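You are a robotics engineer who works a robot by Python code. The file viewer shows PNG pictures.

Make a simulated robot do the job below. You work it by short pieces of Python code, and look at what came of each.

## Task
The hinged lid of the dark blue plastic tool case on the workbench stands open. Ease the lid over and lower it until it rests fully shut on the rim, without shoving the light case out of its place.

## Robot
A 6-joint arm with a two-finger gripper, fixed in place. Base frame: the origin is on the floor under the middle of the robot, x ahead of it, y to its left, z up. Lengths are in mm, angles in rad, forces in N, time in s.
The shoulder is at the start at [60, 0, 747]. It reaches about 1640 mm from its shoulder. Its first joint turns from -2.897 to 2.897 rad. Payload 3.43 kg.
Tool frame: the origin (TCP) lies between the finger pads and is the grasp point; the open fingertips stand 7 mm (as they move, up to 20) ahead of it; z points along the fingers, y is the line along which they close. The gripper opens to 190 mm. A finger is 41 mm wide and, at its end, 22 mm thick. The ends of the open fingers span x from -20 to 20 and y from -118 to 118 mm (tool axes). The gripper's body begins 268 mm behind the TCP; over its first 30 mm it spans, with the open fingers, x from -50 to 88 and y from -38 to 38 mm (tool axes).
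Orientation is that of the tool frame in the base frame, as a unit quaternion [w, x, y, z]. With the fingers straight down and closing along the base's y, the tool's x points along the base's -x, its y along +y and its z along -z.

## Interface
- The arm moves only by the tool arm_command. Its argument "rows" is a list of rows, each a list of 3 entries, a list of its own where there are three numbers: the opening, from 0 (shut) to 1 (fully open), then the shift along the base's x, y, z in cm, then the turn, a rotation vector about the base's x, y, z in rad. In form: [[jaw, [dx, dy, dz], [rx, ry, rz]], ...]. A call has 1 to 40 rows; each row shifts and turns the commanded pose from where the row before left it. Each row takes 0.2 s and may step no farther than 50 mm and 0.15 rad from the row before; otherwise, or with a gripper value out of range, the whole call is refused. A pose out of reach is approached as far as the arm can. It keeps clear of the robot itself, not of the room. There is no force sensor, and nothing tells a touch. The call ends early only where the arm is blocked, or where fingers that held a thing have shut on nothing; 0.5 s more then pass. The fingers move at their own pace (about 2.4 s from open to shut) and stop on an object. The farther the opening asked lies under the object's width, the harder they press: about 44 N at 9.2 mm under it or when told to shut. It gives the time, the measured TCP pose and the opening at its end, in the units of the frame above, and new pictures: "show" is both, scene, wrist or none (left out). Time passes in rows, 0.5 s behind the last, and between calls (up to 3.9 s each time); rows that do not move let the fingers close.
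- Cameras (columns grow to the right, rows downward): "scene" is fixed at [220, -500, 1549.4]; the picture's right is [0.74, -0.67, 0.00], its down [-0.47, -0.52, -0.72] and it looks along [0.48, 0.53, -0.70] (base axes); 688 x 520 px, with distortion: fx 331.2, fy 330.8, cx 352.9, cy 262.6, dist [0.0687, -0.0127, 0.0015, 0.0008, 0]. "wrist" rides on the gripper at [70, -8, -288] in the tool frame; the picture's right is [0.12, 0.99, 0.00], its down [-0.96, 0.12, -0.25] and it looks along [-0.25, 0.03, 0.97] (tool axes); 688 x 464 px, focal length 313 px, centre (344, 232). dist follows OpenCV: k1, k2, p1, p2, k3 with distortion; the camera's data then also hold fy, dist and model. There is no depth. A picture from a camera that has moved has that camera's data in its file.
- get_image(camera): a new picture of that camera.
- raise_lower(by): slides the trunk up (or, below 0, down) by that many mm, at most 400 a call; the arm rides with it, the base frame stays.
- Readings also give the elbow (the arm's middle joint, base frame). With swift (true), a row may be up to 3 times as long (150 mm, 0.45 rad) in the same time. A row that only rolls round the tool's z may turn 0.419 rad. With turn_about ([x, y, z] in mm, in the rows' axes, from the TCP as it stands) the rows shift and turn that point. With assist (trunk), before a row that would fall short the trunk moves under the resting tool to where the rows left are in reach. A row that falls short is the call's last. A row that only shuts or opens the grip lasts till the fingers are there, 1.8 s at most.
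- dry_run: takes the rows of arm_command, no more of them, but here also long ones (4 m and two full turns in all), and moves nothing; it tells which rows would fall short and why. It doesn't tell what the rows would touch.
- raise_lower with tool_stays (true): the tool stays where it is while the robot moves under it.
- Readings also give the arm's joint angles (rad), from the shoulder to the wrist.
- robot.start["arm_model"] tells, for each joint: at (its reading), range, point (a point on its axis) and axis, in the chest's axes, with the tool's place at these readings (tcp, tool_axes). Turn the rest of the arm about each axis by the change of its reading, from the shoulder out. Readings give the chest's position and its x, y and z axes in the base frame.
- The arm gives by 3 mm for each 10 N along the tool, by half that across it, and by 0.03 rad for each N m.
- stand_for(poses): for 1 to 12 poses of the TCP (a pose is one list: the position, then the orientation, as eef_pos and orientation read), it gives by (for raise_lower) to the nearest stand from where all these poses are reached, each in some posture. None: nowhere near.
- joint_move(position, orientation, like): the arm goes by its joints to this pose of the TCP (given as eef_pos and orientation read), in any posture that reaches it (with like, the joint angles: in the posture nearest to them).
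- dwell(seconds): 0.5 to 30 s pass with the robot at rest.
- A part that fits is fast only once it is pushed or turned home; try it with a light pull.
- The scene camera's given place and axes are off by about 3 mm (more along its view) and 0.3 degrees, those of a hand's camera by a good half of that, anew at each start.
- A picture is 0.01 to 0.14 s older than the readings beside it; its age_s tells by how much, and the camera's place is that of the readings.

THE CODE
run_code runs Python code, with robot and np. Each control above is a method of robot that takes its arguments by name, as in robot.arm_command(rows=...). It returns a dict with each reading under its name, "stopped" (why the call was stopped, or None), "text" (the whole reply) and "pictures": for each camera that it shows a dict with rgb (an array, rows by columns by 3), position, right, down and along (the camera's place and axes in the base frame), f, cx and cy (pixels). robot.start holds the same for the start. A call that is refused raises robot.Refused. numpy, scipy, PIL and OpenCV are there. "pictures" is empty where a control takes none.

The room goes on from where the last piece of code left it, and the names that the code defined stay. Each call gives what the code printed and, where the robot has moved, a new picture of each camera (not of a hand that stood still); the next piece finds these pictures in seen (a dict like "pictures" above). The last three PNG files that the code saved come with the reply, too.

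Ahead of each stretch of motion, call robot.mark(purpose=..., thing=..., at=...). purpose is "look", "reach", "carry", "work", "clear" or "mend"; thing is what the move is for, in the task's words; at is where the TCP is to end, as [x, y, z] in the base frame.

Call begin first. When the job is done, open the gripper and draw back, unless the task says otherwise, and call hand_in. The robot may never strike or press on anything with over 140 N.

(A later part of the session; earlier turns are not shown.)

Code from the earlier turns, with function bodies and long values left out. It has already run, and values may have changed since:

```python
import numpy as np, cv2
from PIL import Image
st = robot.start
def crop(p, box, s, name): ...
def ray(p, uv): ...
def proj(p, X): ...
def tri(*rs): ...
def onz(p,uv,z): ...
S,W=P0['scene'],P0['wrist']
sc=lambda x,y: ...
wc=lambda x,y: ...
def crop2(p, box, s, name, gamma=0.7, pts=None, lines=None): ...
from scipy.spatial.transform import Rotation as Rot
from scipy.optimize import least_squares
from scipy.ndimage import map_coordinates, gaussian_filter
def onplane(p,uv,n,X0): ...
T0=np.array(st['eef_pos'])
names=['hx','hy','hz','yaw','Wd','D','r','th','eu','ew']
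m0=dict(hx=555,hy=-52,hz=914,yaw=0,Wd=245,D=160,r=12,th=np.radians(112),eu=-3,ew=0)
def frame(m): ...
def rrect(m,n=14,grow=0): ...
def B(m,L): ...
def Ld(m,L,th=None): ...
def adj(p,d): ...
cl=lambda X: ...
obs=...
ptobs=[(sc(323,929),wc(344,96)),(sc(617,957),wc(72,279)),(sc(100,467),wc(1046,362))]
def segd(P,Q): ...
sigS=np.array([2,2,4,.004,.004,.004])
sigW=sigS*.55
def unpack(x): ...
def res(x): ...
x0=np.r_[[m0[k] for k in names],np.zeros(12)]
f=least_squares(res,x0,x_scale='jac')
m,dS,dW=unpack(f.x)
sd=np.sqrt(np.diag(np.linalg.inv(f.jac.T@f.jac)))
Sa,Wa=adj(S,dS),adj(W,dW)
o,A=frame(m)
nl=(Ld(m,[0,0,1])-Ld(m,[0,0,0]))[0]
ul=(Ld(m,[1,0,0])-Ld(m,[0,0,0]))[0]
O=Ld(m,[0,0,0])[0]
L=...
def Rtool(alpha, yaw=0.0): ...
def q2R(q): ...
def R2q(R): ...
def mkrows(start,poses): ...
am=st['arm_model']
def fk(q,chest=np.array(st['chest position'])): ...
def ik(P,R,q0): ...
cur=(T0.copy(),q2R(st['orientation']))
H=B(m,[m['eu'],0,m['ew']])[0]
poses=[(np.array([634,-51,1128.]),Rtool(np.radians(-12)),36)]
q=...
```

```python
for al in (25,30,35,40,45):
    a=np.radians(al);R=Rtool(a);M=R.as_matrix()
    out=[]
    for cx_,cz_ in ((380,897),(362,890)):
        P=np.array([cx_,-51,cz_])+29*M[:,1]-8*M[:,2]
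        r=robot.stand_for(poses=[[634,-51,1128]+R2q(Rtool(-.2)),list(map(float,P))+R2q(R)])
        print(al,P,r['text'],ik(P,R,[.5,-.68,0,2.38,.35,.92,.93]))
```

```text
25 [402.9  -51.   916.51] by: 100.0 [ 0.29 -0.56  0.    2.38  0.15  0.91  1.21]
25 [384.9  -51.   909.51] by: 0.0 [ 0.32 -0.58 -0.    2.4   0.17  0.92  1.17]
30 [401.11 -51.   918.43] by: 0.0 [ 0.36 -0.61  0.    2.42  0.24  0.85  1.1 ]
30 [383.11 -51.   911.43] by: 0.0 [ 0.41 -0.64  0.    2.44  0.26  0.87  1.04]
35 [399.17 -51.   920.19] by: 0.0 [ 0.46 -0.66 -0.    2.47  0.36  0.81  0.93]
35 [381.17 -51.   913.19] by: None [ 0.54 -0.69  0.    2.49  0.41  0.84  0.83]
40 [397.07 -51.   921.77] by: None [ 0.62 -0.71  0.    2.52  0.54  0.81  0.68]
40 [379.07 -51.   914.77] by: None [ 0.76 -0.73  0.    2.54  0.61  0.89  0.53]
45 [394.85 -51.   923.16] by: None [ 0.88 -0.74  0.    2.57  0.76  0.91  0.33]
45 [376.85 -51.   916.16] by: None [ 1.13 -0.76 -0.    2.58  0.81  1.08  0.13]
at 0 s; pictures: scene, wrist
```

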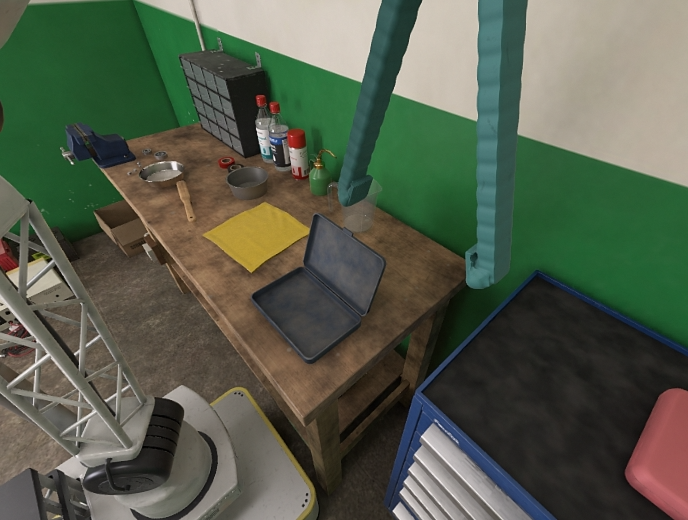

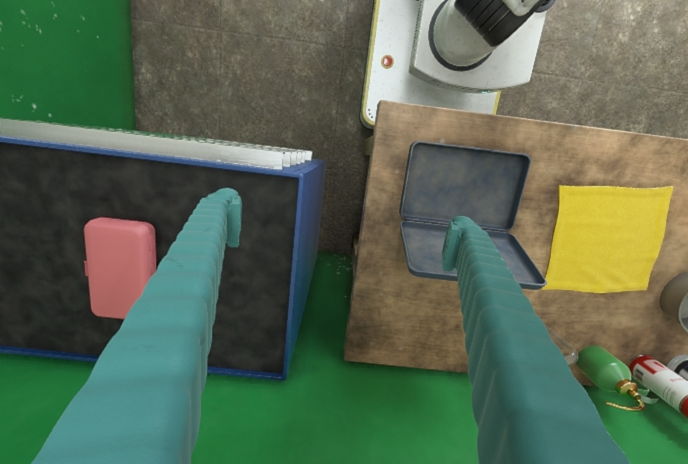

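```python
def Rt(alpha,flip): 
    return Rtool(alpha)*(Rot.from_euler('z',np.pi) if flip else Rot.identity())
for flip in (0,1):
  for aend in (26,30,33,36,40):
    poses=[(np.array([634,-51,1128.]),Rt(np.radians(-12),flip),36)]
    for th in (111,95,80,65,50,35,20,10,0):
        al=np.interp(th,[0,20,60,111],[aend,aend-2,aend*.5,-12]);t=np.radians(th);R=Rtool(np.radians(al));M=R.as_matrix()
        tip=H+173*np.array([-np.cos(t),0,np.sin(t)])
        poses.append((tip+18*M[:,1]-5*M[:,2],Rt(np.radians(al),flip),36))
    poses.append((poses[-1][0]+[-10,0,-6],poses[-1][1],36))
    poses.append((poses[-1][0]+[-10,0,0],poses[-1][1],36))
    print(flip,aend,poses[-3][0],robot.dry_run(rows=mkrows(cur,poses))['text'])
```

```text
0 26 [398.31 -51.25 917.09] every row is in reach
0 30 [397.41 -51.25 918.03] every row is in reach
0 33 [396.69 -51.25 918.7 ] every row is in reach
0 36 [395.94 -51.25 919.33] would fall short: row 11, 12 (row 11: the arm would meet the robot's body; short by 9.0 mm and 0.0 rad; no clear posture reaches the last pose from here; it does with the tool turned by [0.0, 0.262, 0.0] rad about the base axes; with assist the robot looks for a place from which the rows are in reach)
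0 40 [394.9  -51.25 920.1 ] would fall short: row 9, 10, 11, 12 (row 9: the arm would meet the robot's body; short by 24.0 mm and 0.017 rad; no clear posture reaches the last pose from here; it does with the tool turned by [0.0, 0.262, 0.0] rad about the base axes; with assist the robot looks for a place from which the rows are in reach)
1 26 [398.31 -51.25 917.09] every row is in reach
1 30 [397.41 -51.25 918.03] every row is in reach
1 33 [396.69 -51.25 918.7 ] every row is in reach
1 36 [395.94 -51.25 919.33] would fall short: row 11, 12 (row 11: the arm would meet the robot's body; short by 9.0 mm and 0.0 rad; no clear posture reaches the last pose from here; it does with the tool turned by [-0.209, 0.0, -0.157] rad about the base axes; with assist the robot looks for a place from which the rows are in reach)
1 40 [394.9  -51.25 920.1 ] would fall short: row 9, 10, 11, 12 (row 9: the arm would meet the robot's body; short by 25.0 mm and 0.017 rad; no clear posture reaches the last pose from here; it does with the tool turned by [-0.192, 0.0, -0.175] rad about the base axes; with assist the robot looks for a place from which the rows are in reach)
at 0 s; pictures: scene, wrist
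```

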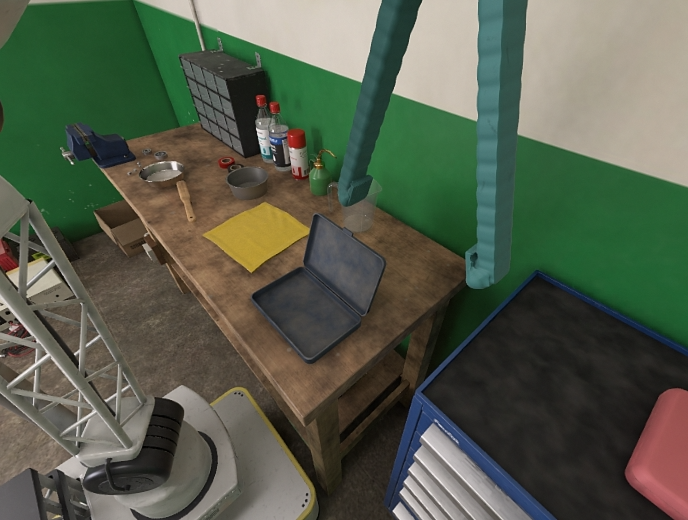

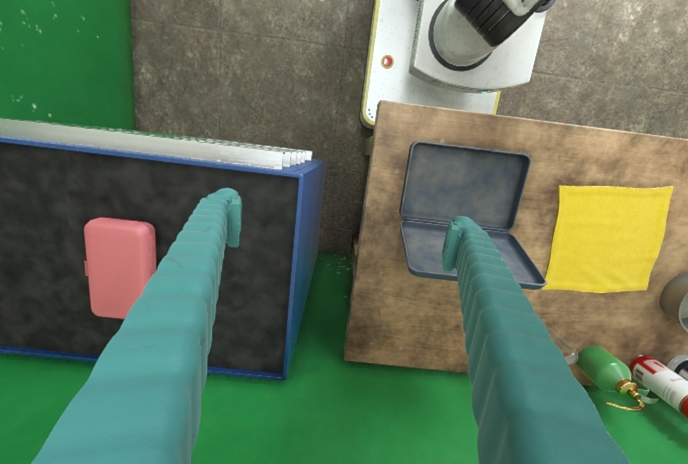

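```python
yaw=m['yaw']
R1=Rtool(np.radians(-14),yaw);Pst=Ld(m,[160,0,7])[0];P1=Pst-65*R1.as_matrix()[:,2]
print(Pst,P1)
n=17;poses=[];rv=(R1*cur[1].inv()).as_rotvec()
C=P1-70*R1.as_matrix()[:,2]
for i in range(1,n+1):
    s=i/n;s=s*s*(3-2*s)
    poses.append(((1-s)**2*cur[0]+2*s*(1-s)*C+s*s*P1,Rot.from_rotvec(rv*s)*cur[1],max(28,190-(190-28)*i/12)))
rows=mkrows(cur,poses)
print(max(np.linalg.norm(r[1]) for r in rows),max(np.linalg.norm(r[2]) for r in rows))
d=robot.dry_run(rows=rows)['text'];print(d)
if 'every row' in d:
    robot.mark(purpose='reach',thing='lid of the dark blue tool case',at=[float(v) for v in Pst])
    r1=robot.arm_command(rows=rows,show='both');print(r1['text']);cur=(P1,R1)
```

```text
[ 622.91  -50.89 1054.95] [ 638.64  -50.8  1118.02]
3.623490245427986 0.13926952371260112
every row is in reach
time_s: 3.9
eef_pos: [639.3, -51.3, 1119.1]
orientation: [-0.087, 0.701, 0.703, -0.087]
opening: 28.1
joint angles: [0.075, 0.183, 0.0, 1.311, -0.019, 1.895, 1.489]
elbow: [236.1, -12.5, 1434.2]
joints allow a turn about the tool's z of: [1.396, -4.363]
trunk travel left (down, up): [-122.0, 118.0]
chest position: [0.0, -0.9, 746.5]
chest axes: [[1.0, 0.0, -0.0001], [0.0, 1.0, 0.0], [0.0001, 0.0, 1.0]]
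at 4 s; pictures: scene, wrist
```

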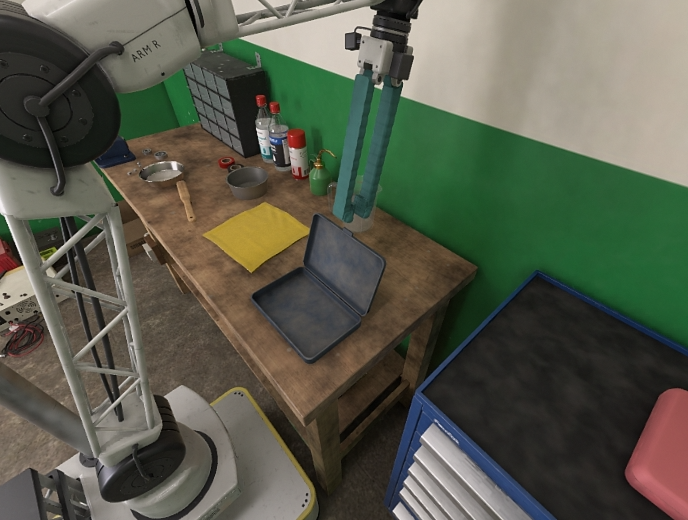

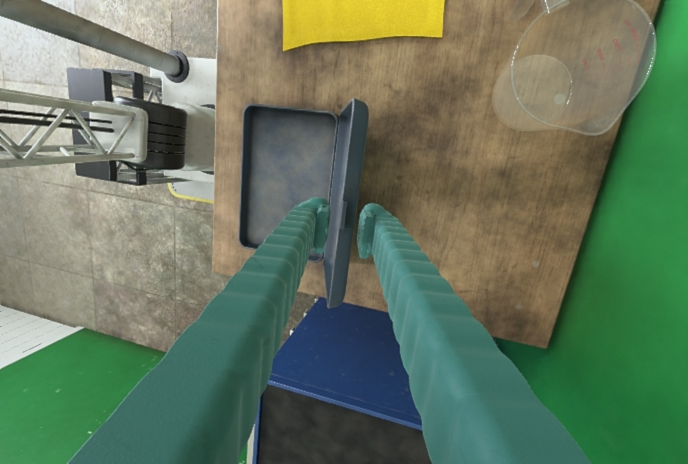

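```python
S1,W1=seen['scene'],seen['wrist']
print({k:v for k,v in W1.items() if k!='rgb'});print({k:v for k,v in r1['pictures']['wrist'].items() if k!='rgb'})
L=[(cl(B(m,rrect(m))),(255,0,0)),(cl(Ld(m,rrect(m))),(0,255,0))]
crop2(adj(W1,dW),(225,90,405,315),5,'a.png',lines=L)
crop2(W1,(225,90,405,315),5,'b.png')
crop2(S1,(315,175,395,255),12,'c.png')
```

```text
{'position': array([ 701.7,   18.4, 1399.9]), 'right': array([ 0.96,  0.12, -0.24]), 'down': array([ 0.18, -0.96,  0.21]), 'along': array([-0.21, -0.24, -0.95]), 'f': 313.4, 'cx': 344.0, 'cy': 232.0, 'age_s': 0.031}
{'position': array([ 701.7,   18.4, 1399.9]), 'right': array([ 0.96,  0.12, -0.24]), 'down': array([ 0.18, -0.96,  0.21]), 'along': array([-0.21, -0.24, -0.95]), 'f': 313.4, 'cx': 344.0, 'cy': 232.0, 'age_s': 0.031}
at 4 s; pictures: a.png, b.png, c.png
```

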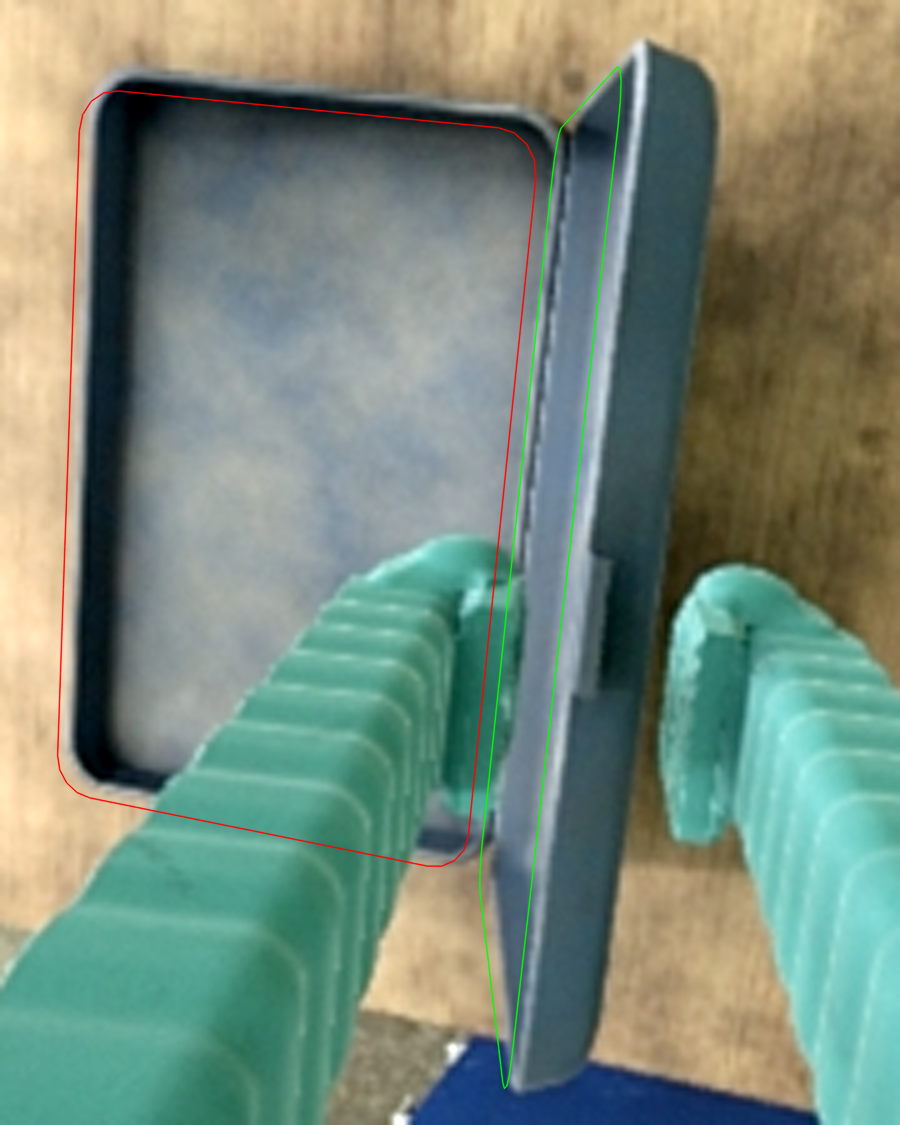

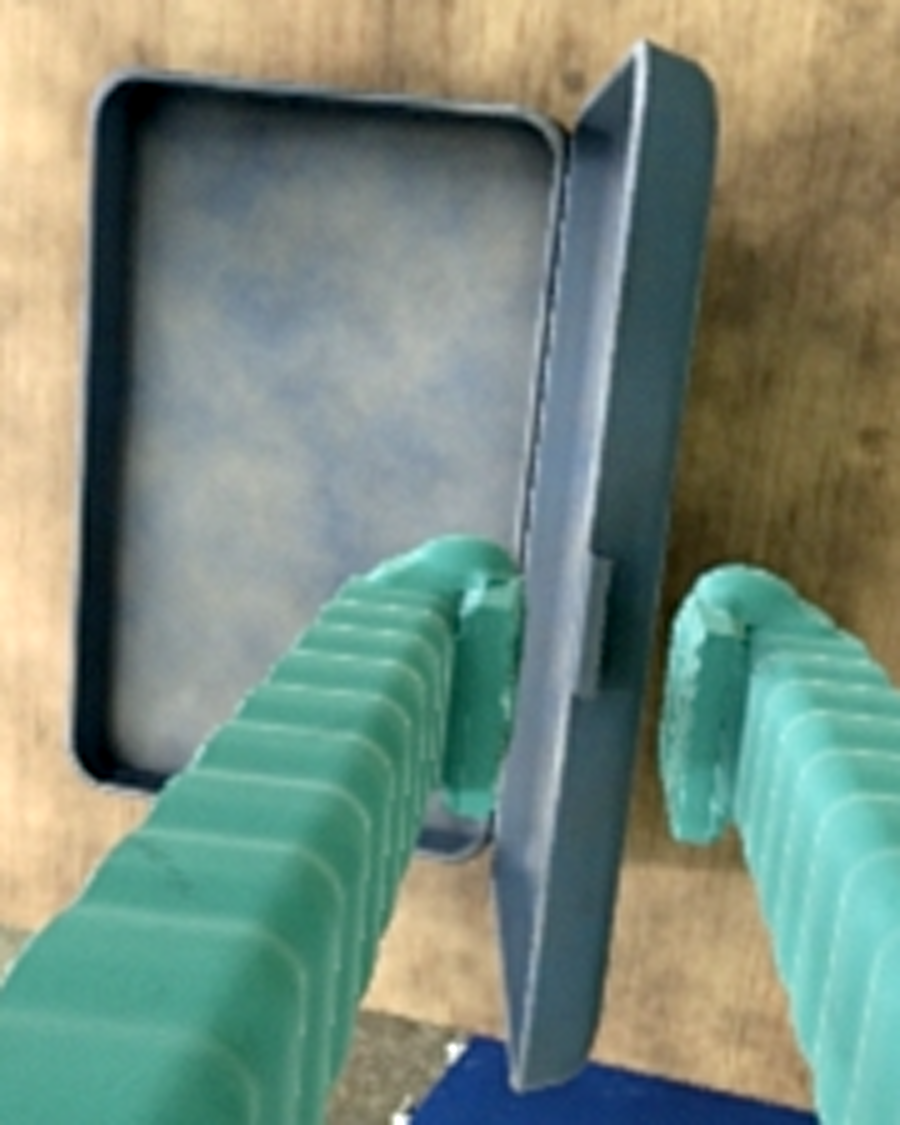

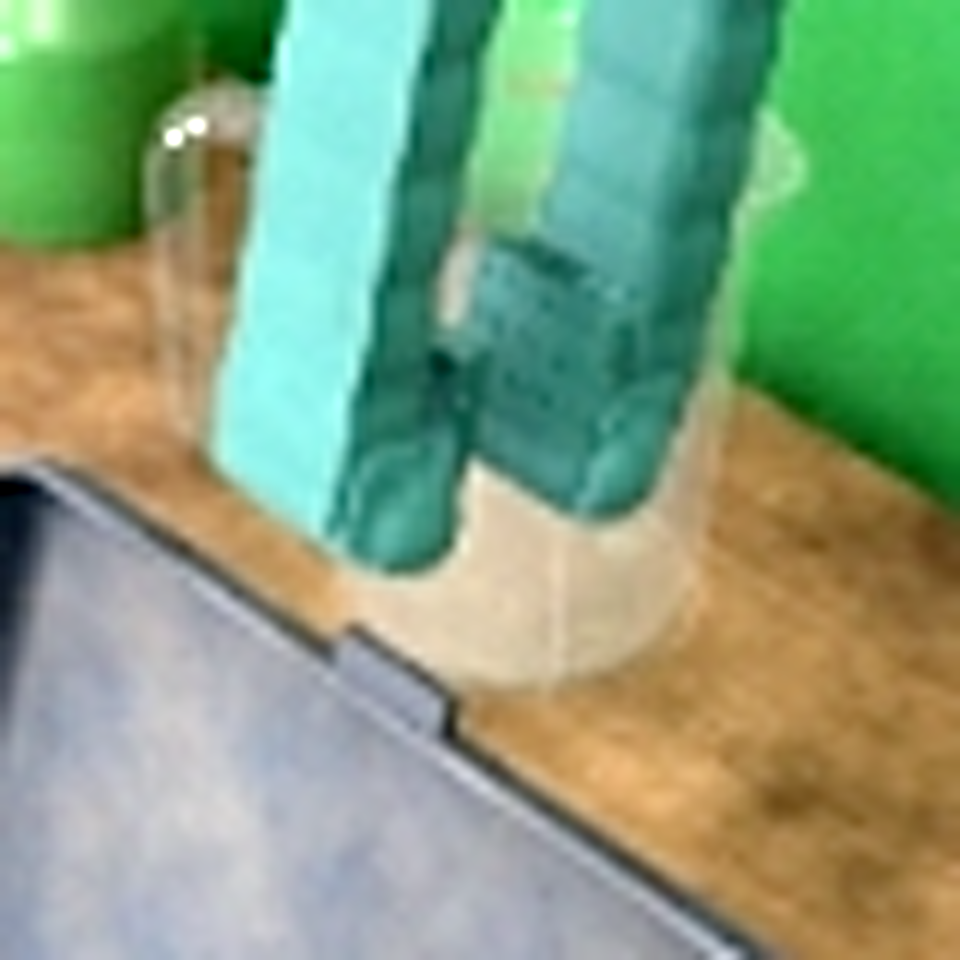

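```python
w1=lambda x,y:(225+x/5-.5,90+y/5-.5)
obs+=[('W',W1,'B',[w1(*q) for q in [(95,110),(105,87),(130,74),(300,88),(500,108),(540,120),(557,155),(543,320),(522,530),(484,838),(455,857),(425,853),(145,795),(100,786),(78,770),(71,740),(79,500),(88,250)]]),
('W',W1,'L',[w1(*q) for q in [(640,47),(641,80),(626,220),(606,410),(592,540),(573,720),(547,880),(523,1040),(515,1083),(503,960),(610,82),(585,113),(560,250),(538,450)]])]
# bench texture matches between the views, through plane-rectified images
def rect(p,z,x0=320,x1=920,y0=-260,y1=340,s=1.0):
    X,Y=np.meshgrid(np.arange(x0,x1,s),np.arange(y0,y1,s));uv=proj(p,np.stack([X.ravel(),Y.ravel(),np.full(X.size,z)],1)).astype(np.float32)
    return cv2.remap(p['rgb'],uv[:,0].reshape(X.shape),uv[:,1].reshape(X.shape),cv2.INTER_CUBIC)
f=least_squares(res,f.x,x_scale='jac');m,dS,dW=unpack(f.x)
sd=np.sqrt(np.diag(np.linalg.inv(f.jac.T@f.jac)))
for k,s in zip(names,sd):print(k,round(m[k],3),round(s,3))
print(np.degrees(m['th']),f.x[10:],f.cost)
Sa,Wa,W1a=adj(S,dS),adj(W,dW),adj(W1,dW)
for a,b in ptobs:print(tri(ray(Sa,a),ray(Wa,b)))
L=[(cl(B(m,rrect(m))),(255,0,0)),(cl(Ld(m,rrect(m))),(0,255,0)),(cl(Ld(m,rrect(m,grow=1)+[0,0,15])),(0,255,255)),(cl(B(m,rrect(m,grow=-1)+[0,0,-18])),(255,255,0)),
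(Ld(m,[[m['D'],-15,1],[m['D']+10,-15,1],[m['D']+10,15,1],[m['D'],15,1]]),(255,0,255))]
crop2(W1a,(225,90,405,315),5,'a.png',lines=L)
Image.fromarray(np.hstack([rect(p,890) for p in (Sa,Wa,W1a)])).save('b.png')
crop2(W1a,(305,190,385,265),14,'c.png')
```

```text
hx 559.68 0.8
hy -50.875 0.824
hz 903.297 2.388
yaw 0.0 0.002
Wd 246.433 0.983
D 160.861 0.707
r 14.466 0.687
th 1.924 0.002
eu -3.514 0.289
ew -0.23 0.272
110.23623365329097 [ 1.64 -0.14 -0.43 -0.24  1.63 -0.38 -0.06  0.4   0.94 -2.25  0.39  0.91] 49.00035533089118
(array([ 390.54, -108.27,  880.11]), [0.3160430154478838, 0.3160430154480038])
(array([ 463.99, -193.09,  881.8 ]), [0.12713178255667984, 0.12713178255649898])
(array([451.52, 159.11, 884.73]), [0.14092264729646425, 0.1409226472965388])
at 4 s; pictures: a.png, b.png, c.png
```

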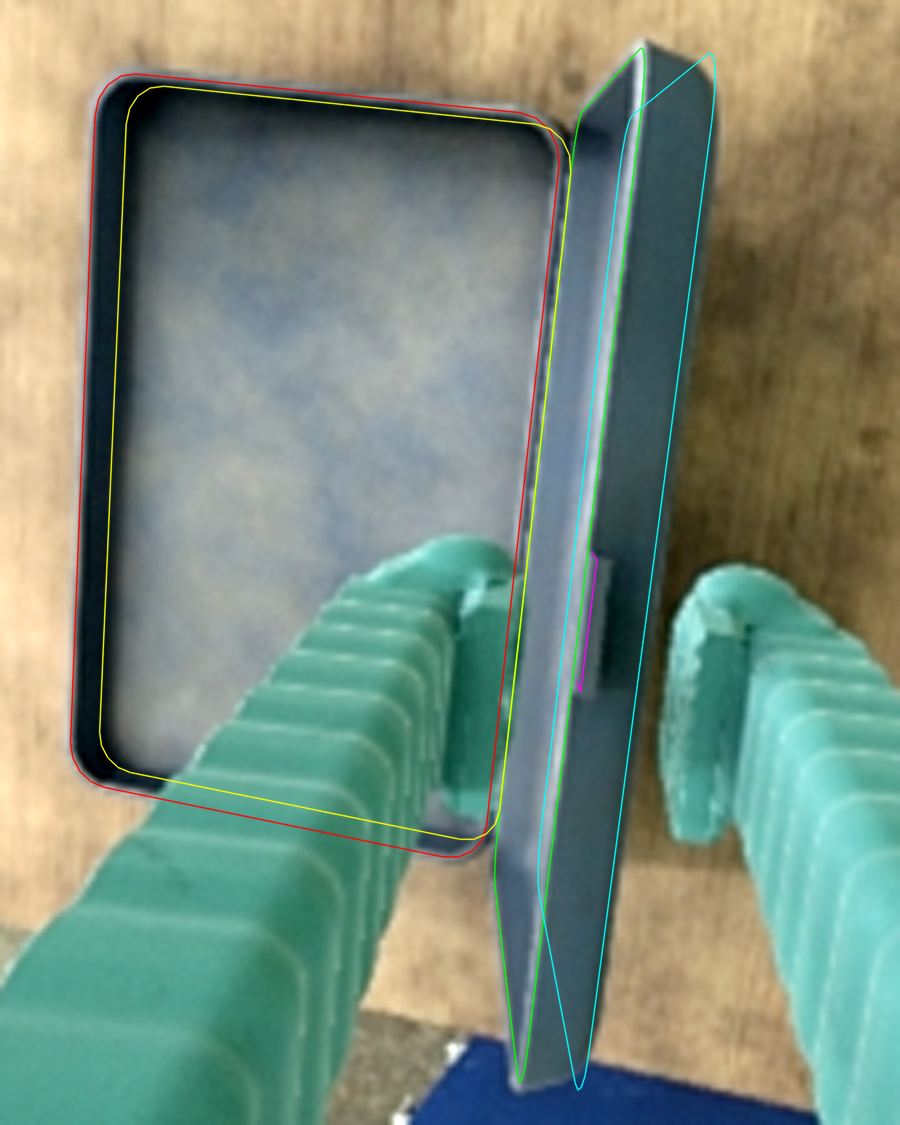

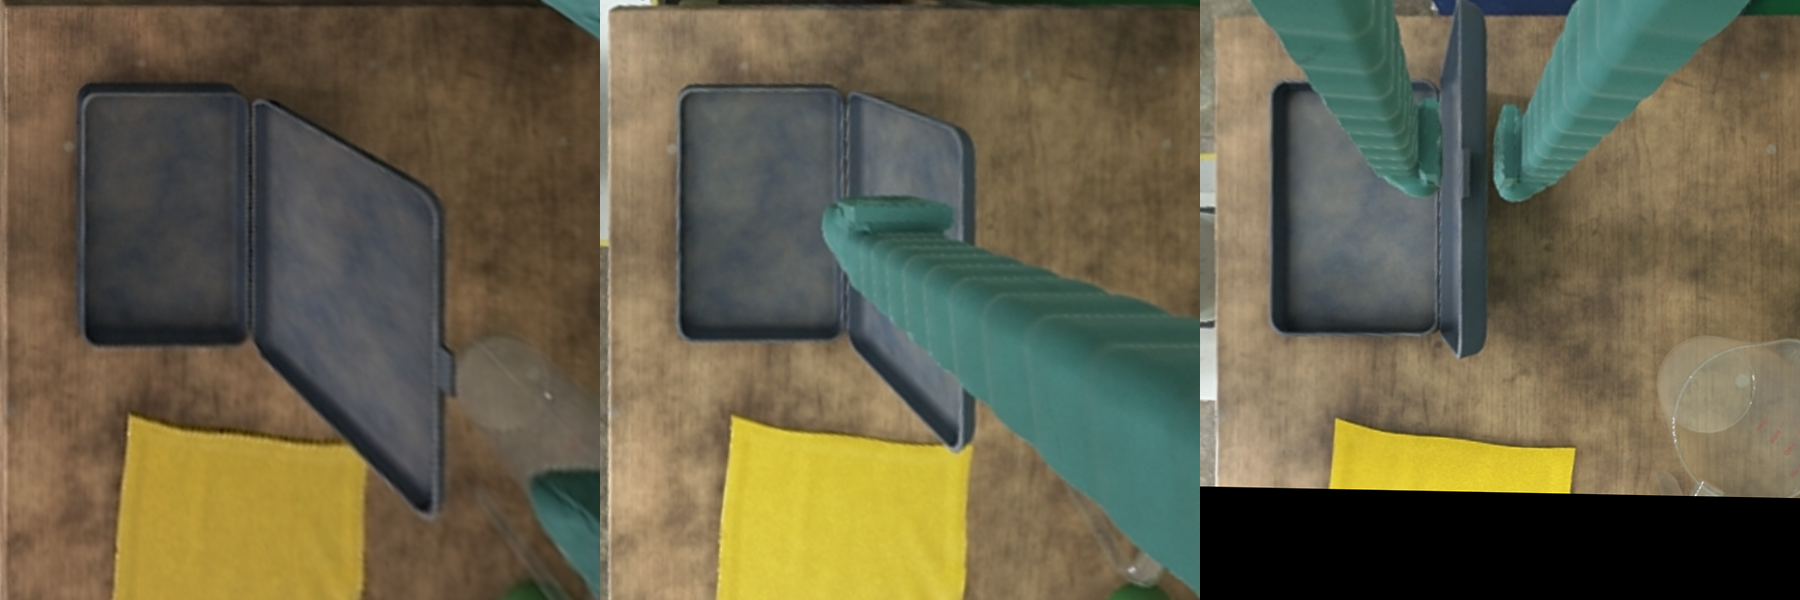

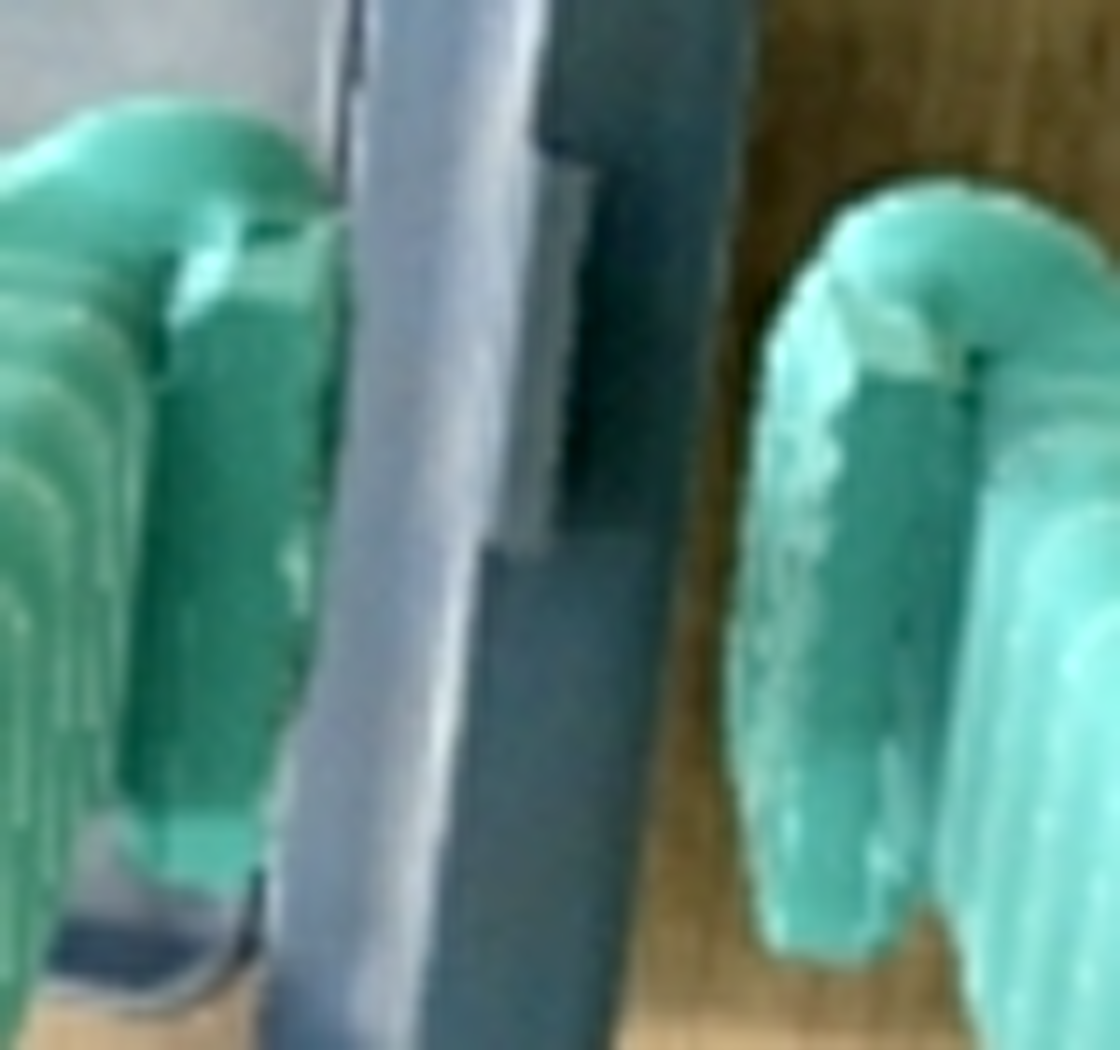

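```python
def benchmask(im):
    h=cv2.cvtColor(cv2.GaussianBlur(im,(0,0),1.5),cv2.COLOR_RGB2HSV)
    return ((h[...,0]>=6)&(h[...,0]<=22)&(h[...,1]>55)&(h[...,1]<175)).astype(np.uint8)
def hp(im):
    g=np.log(im.astype(np.float32).mean(2)+5);return gaussian_filter(g,1.5)-gaussian_filter(g,8)
def match(pa,pb,z,hs=20,sr=7):
    A,Bm=rect(pa,z),rect(pb,z);ma,mb=benchmask(A),benchmask(Bm);ga,gb=hp(A),hp(Bm);out=[]
    for y in range(50,560,25):
        for x in range(45,570,25):
            e=hs+sr+4
            if ma[y-e:y+e,x-e:x+e].mean()<.985 or mb[y-e:y+e,x-e:x+e].mean()<.985:continue
            c=cv2.matchTemplate(gb[y-hs-sr:y+hs+sr+1,x-hs-sr:x+hs+sr+1],ga[y-hs:y+hs+1,x-hs:x+hs+1],cv2.TM_CCOEFF_NORMED)
            i,j=np.unravel_index(c.argmax(),c.shape)
            if c.max()<.75 or min(i,j)==0 or max(i,j)==2*sr:continue
            dy=i-sr+.5*(c[i-1,j]-c[i+1,j])/(c[i-1,j]-2*c[i,j]+c[i+1,j]);dx=j-sr+.5*(c[i,j-1]-c[i,j+1])/(c[i,j-1]-2*c[i,j]+c[i,j+1])
            out.append((proj(pa,[320+x,-260+y,z])[0],proj(pb,[320+x+dx,-260+y+dy,z])[0],dx,dy))
    print(len(out),np.mean([o[2:] for o in out],0),np.std([o[2:] for o in out],0));return out
MM=[(('S',S),('W',W),match(Sa,Wa,882)),(('S',S),('W',W1),match(Sa,W1a,882)),(('W',W),('W',W1),match(Wa,W1a,882))]
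sigS=np.array([2.5,2.5,5,.005,.005,.005]);sigW=sigS*.55
def res2(x):
    m,dS,dW=unpack(x);r=[res(x[:22])];zb=x[22]
    for (ca,pa),(cb,pb),M in MM:
        qa,qb=adj(pa,dS if ca=='S' else dW),adj(pb,dS if cb=='S' else dW)
        r+=[(onz(qa,a,zb)-onz(qb,b,zb))[:2]/0.7 for a,b,_,_ in M]
    return np.concatenate(r)
def report(f):
    sd=np.sqrt(np.diag(np.linalg.inv(f.jac.T@f.jac)))
    print([(k,round(v,3),round(s,3)) for k,v,s in zip(names,f.x.tolist(),sd.tolist())]);print(f.x[10:22],f.x[22:],sd[22:],f.cost)
f2=least_squares(res2,np.r_[f.x,882],x_scale='jac',loss='soft_l1',f_scale=2);m,dS,dW=unpack(f2.x);zb=f2.x[22];report(f2)
Sa,Wa,W1a=adj(S,dS),adj(W,dW),adj(W1,dW)
def fingc(op): # centre of the round fingertip in tool y,z
    Lf=330.;return op/2+11.3, 8.7-13*((op-0)/190)**2
def fingerlines(r):
    P=np.array(r['eef_pos']);M=q2R(r['orientation']).as_matrix();cy,cz=fingc(r['opening']);L=[]
    for sg in(-1,1):
        for x in(-17,17):
            t=np.linspace(0,2*np.pi,30);L.append((P+np.stack([t*0+x,sg*cy+11.3*np.cos(t),cz+11.3*np.sin(t)],1)@M.T,(255,0,0)))
    return L
crop2(adj(S1,dS),(315,175,395,255),12,'a.png',lines=fingerlines(r1)+[(Ld(m,[[m['D'],-15,0],[m['D']+10,-15,0],[m['D']+10,15,0],[m['D'],15,0]]),(255,0,255)),(Ld(m,[[m['D'],-15,4],[m['D']+10,-15,4],[m['D']+10,15,4],[m['D'],15,4]]),(255,255,0))])
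crop2(Sa,(325,150,525,300),6,'b.png',lines=fingerlines(st))
crop2(W1a,(295,190,395,265),11,'c.png',lines=fingerlines(r1))
```

```text
89 [ 1.12 -0.05] [0.45 0.28]
39 [3.16 0.74] [0.37 0.21]
41 [1.72 0.95] [0.07 0.17]
[('hx', 560.378, 0.58), ('hy', -52.249, 0.565), ('hz', 905.114, 2.2), ('yaw', 0.001, 0.002), ('Wd', 245.11, 0.705), ('D', 160.011, 0.518), ('r', 14.132, 0.763), ('th', 1.923, 0.002), ('eu', -3.695, 0.317), ('ew', -0.071, 0.288)]
[ 0.52 -0.3  -0.04 -0.15  2.15 -0.44 -0.14  1.06  1.33 -1.94  0.23  0.6 ] [881.75] [2.2] 51.89276661533108
at 4 s; pictures: a.png, b.png, c.png
```

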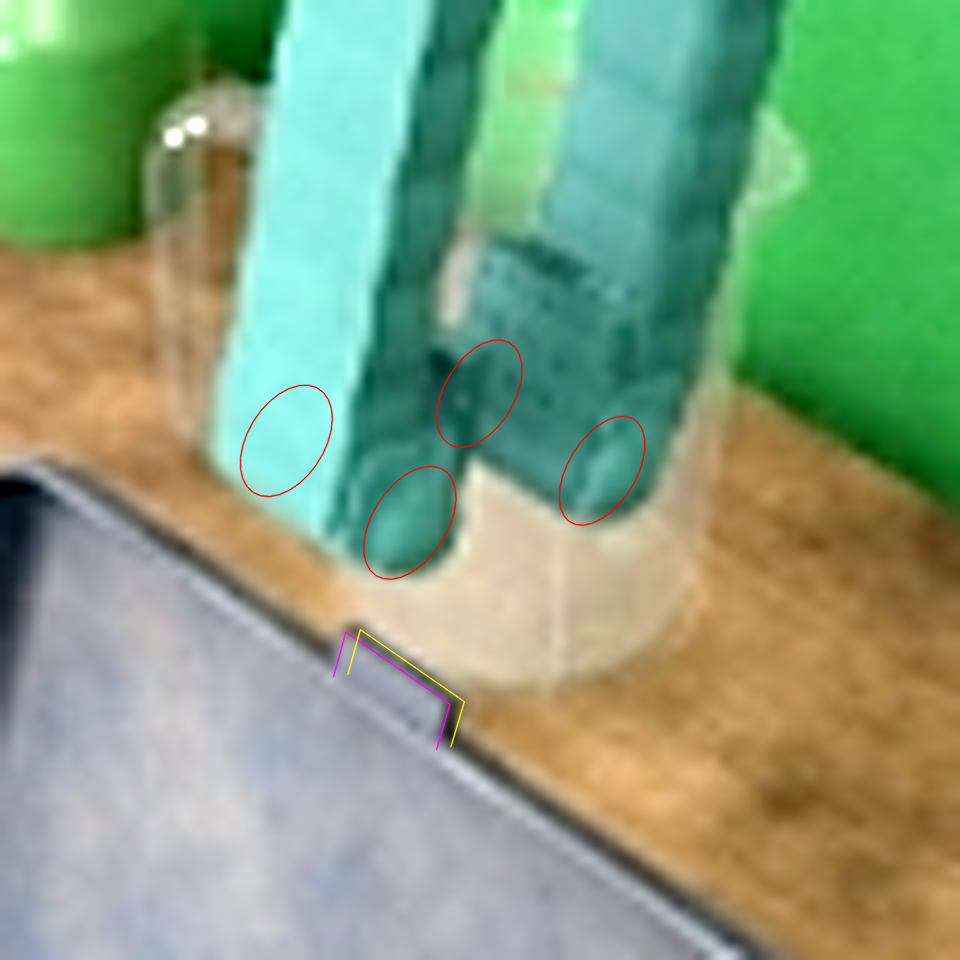

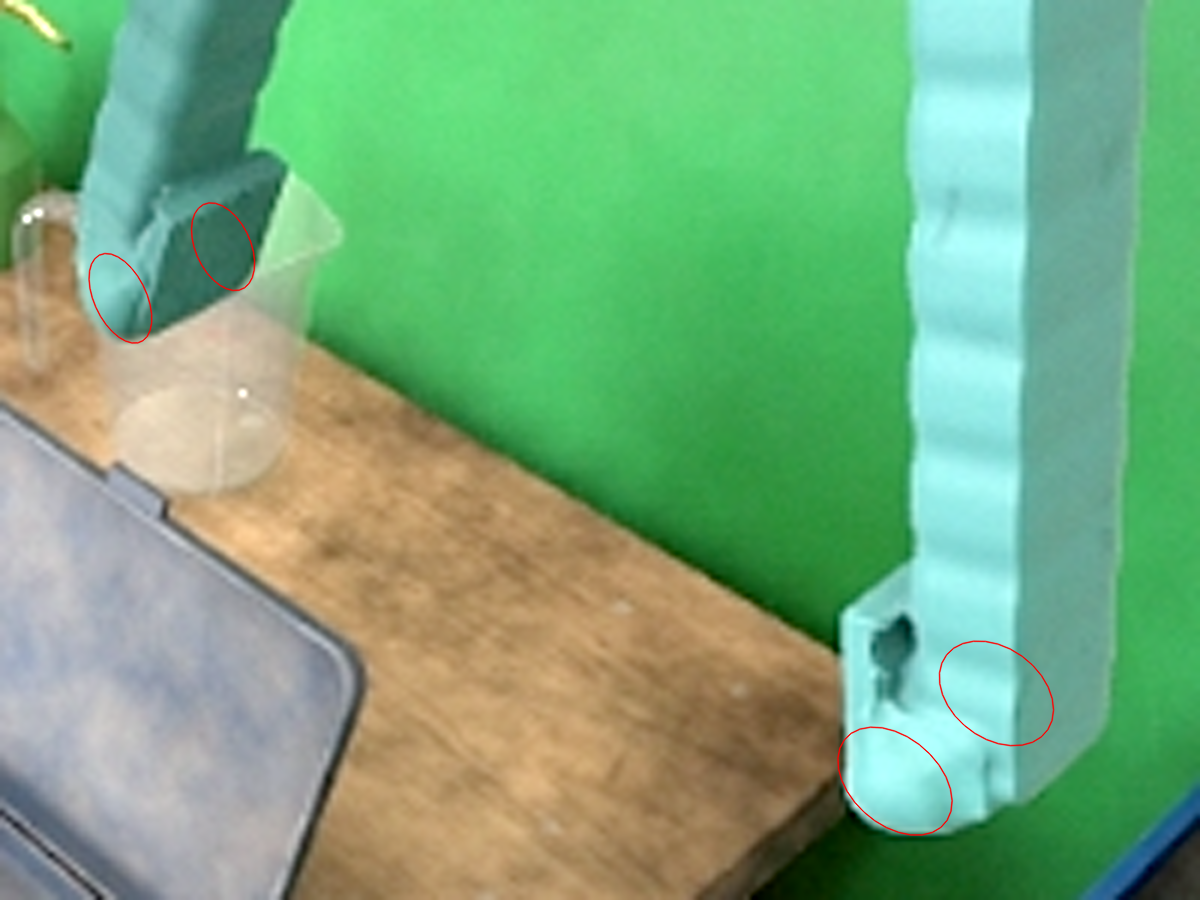

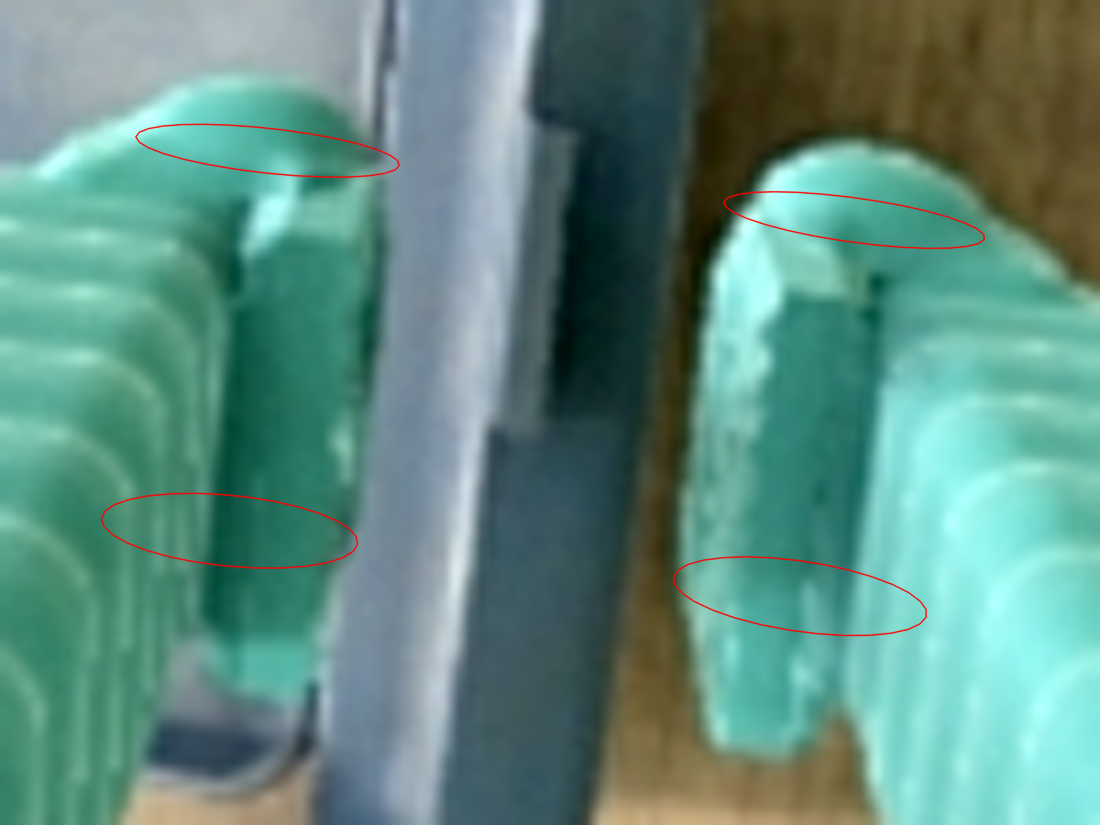

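```python
def intool(p,uv,r,x):
    P=np.array(r['eef_pos']);M=q2R(r['orientation']).as_matrix()
    return (onplane(p,uv,M[:,0],P+x*M[:,0])-P)@M
g=lambda x,y:(325+x/6-.5,150+y/6-.5)
for w in (12,14,16,18):
    print(w,intool(Sa,g(1018,803),st,w),intool(Sa,g(1107,733),st,-w))
g1=lambda x,y:(315+x/12-.5,175+y/12-.5)
for w in (12,14,16,18):
    print(w,intool(Sa,g1(213,462),r1,w),intool(Sa,g1(328,540),r1,-w))
print('pad top',intool(Sa,g(843,612),st,19),intool(Sa,g(172,222),st,19),intool(Sa,g(287,170),st,-19))
crop2(Sa,(458,232,518,296),16,'a.png')
# side view of the near finger, rectified on its side plane
def sideview(p,r,x,y0,y1,z0,z1,s=12):
    P=np.array(r['eef_pos']);M=q2R(r['orientation']).as_matrix()
    Y,Z=np.meshgrid(np.arange(y0,y1,1/s),np.arange(z0,z1,1/s))
    uv=proj(p,P+np.stack([Y.ravel()*0+x,Y.ravel(),Z.ravel()],1)@M.T).astype(np.float32)
    a=cv2.remap(p['rgb'],uv[:,0].reshape(Y.shape),uv[:,1].reshape(Y.shape),cv2.INTER_CUBIC)
    for y in range(int(np.ceil(y0/10))*10,y1,10):
        for z in range(int(np.ceil(z0/10))*10,z1,10):
            cv2.circle(a,(int((y-y0)*s),int((z-z0)*s)),2,(255,255,0),-1);cv2.putText(a,f'{y},{z}',(int((y-y0)*s)+3,int((z-z0)*s)-3),0,.35,(255,255,0))
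    return a
Image.fromarray(sideview(Sa,st,17,-140,-70,-50,20)).save('b.png')
```

```text
12 [  12.   -125.81  -10.8 ] [ -12.   -128.12  -13.69]
14 [  14.   -126.34  -12.71] [ -14.   -127.64  -11.95]
16 [  16.   -126.87  -14.63] [ -16.   -127.17  -10.21]
18 [  18.   -127.4   -16.54] [ -18.   -126.7    -8.47]
12 [ 12.   -48.27   5.66] [-12.   -40.35  11.17]
14 [ 14.   -46.26   7.05] [-14.   -42.51   9.67]
16 [ 16.   -44.24   8.45] [-16.   -44.68   8.17]
18 [ 18.   -42.22   9.85] [-18.   -46.84   6.67]
pad top [ 19.   -88.22 -35.11] [ 19.    85.86 -35.04] [-19.    87.48 -32.59]
at 4 s; pictures: a.png, b.png
```

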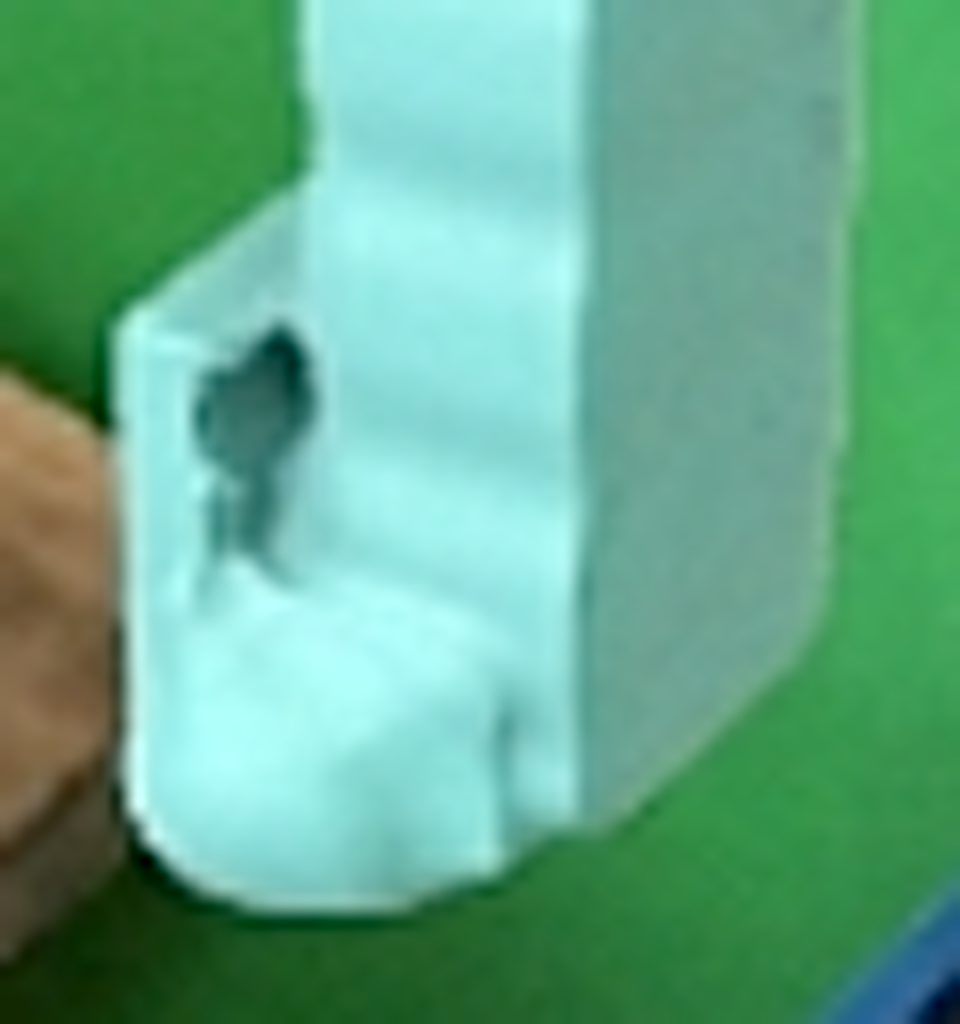

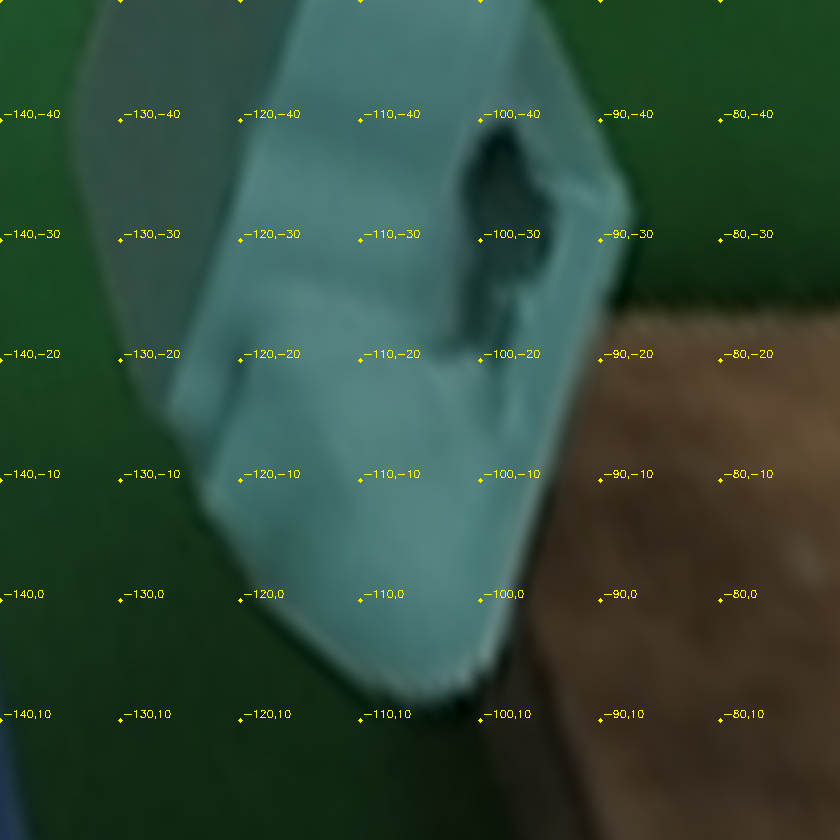

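```python
prof_open=np.array([(-98,-39),(-88.5,-36),(-87.8,-34),(-99,2.6),(-101.5,5.3),(-105.5,6.5),(-110.5,5.6),(-118.5,-1),(-123.5,-9),(-127,-12.5),(-115,-50),(-99,-100),(-80,-95)])
piv=np.array([-14,-298.])
def prof(op):  # front (tool -y) finger, tool y,z
    a=np.radians(18.75)*(1-op/190);d=prof_open-piv
    return piv+np.stack([d[:,0]*np.cos(a)+d[:,1]*np.sin(a),-d[:,0]*np.sin(a)+d[:,1]*np.cos(a)],1)
print(prof(0)[1:10].T,prof(28)[1:10].T,prof(64)[1:10].T,sep='\n')
TAB=9.0
def pose_rest(th,al,op,s):
    # TCP such that the tab's lower tip lies on the front pad, s mm above the end of its flat
    R=Rtool(np.radians(al),m['yaw']);M=R.as_matrix();p=prof(op);e=p[2]-p[3];c=p[3]+s*e/np.linalg.norm(e)
    return Ld(m,[m['D']+TAB,0,0],np.radians(th))[0]-M@np.array([0,c[0],c[1]]),R,op
def polys(P,R,op):
    M=R.as_matrix();p=prof(op)
    return [P+np.stack([p[:,0]*0,sg*p[:,0],p[:,1]],1)@M.T for sg in(1,-1)]
def lidpoly(th):
    D=m['D'];return Ld(m,[[-1.2,0,0],[D+TAB,0,0],[D+TAB,0,4],[D+1.2,0,4],[D+1.2,0,15.5],[-1.2,0,15.5]],np.radians(th))
def basepoly():
    D=m['D'];h=zb-m['hz'];return B(m,[[-1.2,0,0],[D+1.2,0,0],[D+1.2,0,h],[-1.2,0,h]])
def pd(A,Bq):
    A=A[:,[0,2]].astype(np.float32);Bq=Bq[:,[0,2]].astype(np.float32)
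    return min([-cv2.pointPolygonTest(Bq,tuple(map(float,a)),True) for a in A]+[-cv2.pointPolygonTest(A,tuple(map(float,b)),True) for b in Bq])
from scipy.interpolate import PchipInterpolator as PI
alf=PI([0,22,40,55,72,85,110],[34,34,31.5,25.5,15,5,-14])
sf=PI([0,4,12,25,50,110],[9,10,15,21,26,26])
opf=lambda th:np.interp(th,[50,70],[64,28])
img=np.full((1000,1400,3),255,np.uint8);poses=[]
dr=lambda X,c:cv2.polylines(img,[np.round(np.stack([(X[:,0]-340)*4,(1120-X[:,2])*4],1)).astype(np.int32)],True,c,1,cv2.LINE_AA)
dr(basepoly(),(0,0,0))
for th in (108,85,70,60,50,40,30,20,12,6,3,1.5,0):
    ps=pose_rest(th,float(alf(th)),opf(th),float(sf(th)));poses.append(ps);F,G=polys(*ps)
    print(th,ps[0],'upper-lid %.1f lower-base %.1f bench %.1f'%(pd(G,lidpoly(th)),pd(F,basepoly()),F[:,2].min()-zb))
    if th in(108,85,50,20,0):dr(F,(0,150,0));dr(G,(0,150,150));dr(lidpoly(th),(0,0,255))
Image.fromarray(img).save('a.png')
poses.append((poses[-1][0]+[-12,0,0],poses[-1][1],64))
print(robot.dry_run(rows=mkrows(cur,poses))['text'])
def fl(r):
    P=np.array(r['eef_pos']);R=q2R(r['orientation']);M=R.as_matrix()
    return [(F[:-1]+x*M[:,0],(255,0,0)) for F in polys(P,R,r['opening']) for x in(-17,17)]
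crop2(adj(S1,dS),(315,175,395,255),12,'b.png',lines=fl(r1))
crop2(W1a,(295,190,395,265),11,'c.png',lines=fl(r1))
```

```text
[[ -0.33   0.98   2.14   0.64  -2.77  -7.79 -17.49 -24.79 -29.23]
 [-25.96 -24.29  13.97  17.33  19.75  20.51  16.83  10.86   8.67]]
[[-13.46 -12.24 -12.92 -14.58 -18.1  -23.15 -32.66 -39.67 -44.  ]
 [-25.61 -23.88  14.38  17.67  19.92  20.44  16.29   9.98   7.58]]
[[-30.34 -29.22 -32.28 -34.14 -37.79 -42.87 -52.1  -58.7  -62.88]
 [-26.1  -24.3   13.85  17.03  19.06  19.26  14.53   7.8    5.13]]
108 [ 627.16  -52.2  1055.24] upper-lid 10.4 lower-base 140.6 bench 158.0
85 [ 562.51  -52.25 1066.62] upper-lid 9.6 lower-base 139.1 bench 162.5
70 [ 520.3   -52.28 1059.73] upper-lid 8.2 lower-base 128.5 bench 151.8
60 [ 501.98  -52.3  1052.14] upper-lid 24.8 lower-base 115.8 bench 139.2
50 [ 485.45  -52.31 1040.86] upper-lid 40.2 lower-base 98.5 bench 121.9
40 [ 463.4   -52.33 1022.55] upper-lid 36.0 lower-base 77.8 bench 101.2
30 [ 444.69  -52.34 1001.11] upper-lid 30.6 lower-base 55.2 bench 78.6
20 [430.21 -52.35 977.07] upper-lid 23.9 lower-base 31.0 bench 54.1
12 [421.54 -52.36 957.49] upper-lid 18.8 lower-base 12.7 bench 34.6
6 [416.72 -52.36 943.15] upper-lid 15.8 lower-base 3.3 bench 20.2
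3 [415.38 -52.36 935.26] upper-lid 13.8 lower-base 2.6 bench 12.3
1.5 [415.   -52.36 931.1 ] upper-lid 12.5 lower-base 3.0 bench 8.2
0 [414.81 -52.36 926.81] upper-lid 11.2 lower-base 3.1 bench 3.9
every row is in reach
at 4 s; pictures: scene, wrist, a.png, b.png, c.png
```

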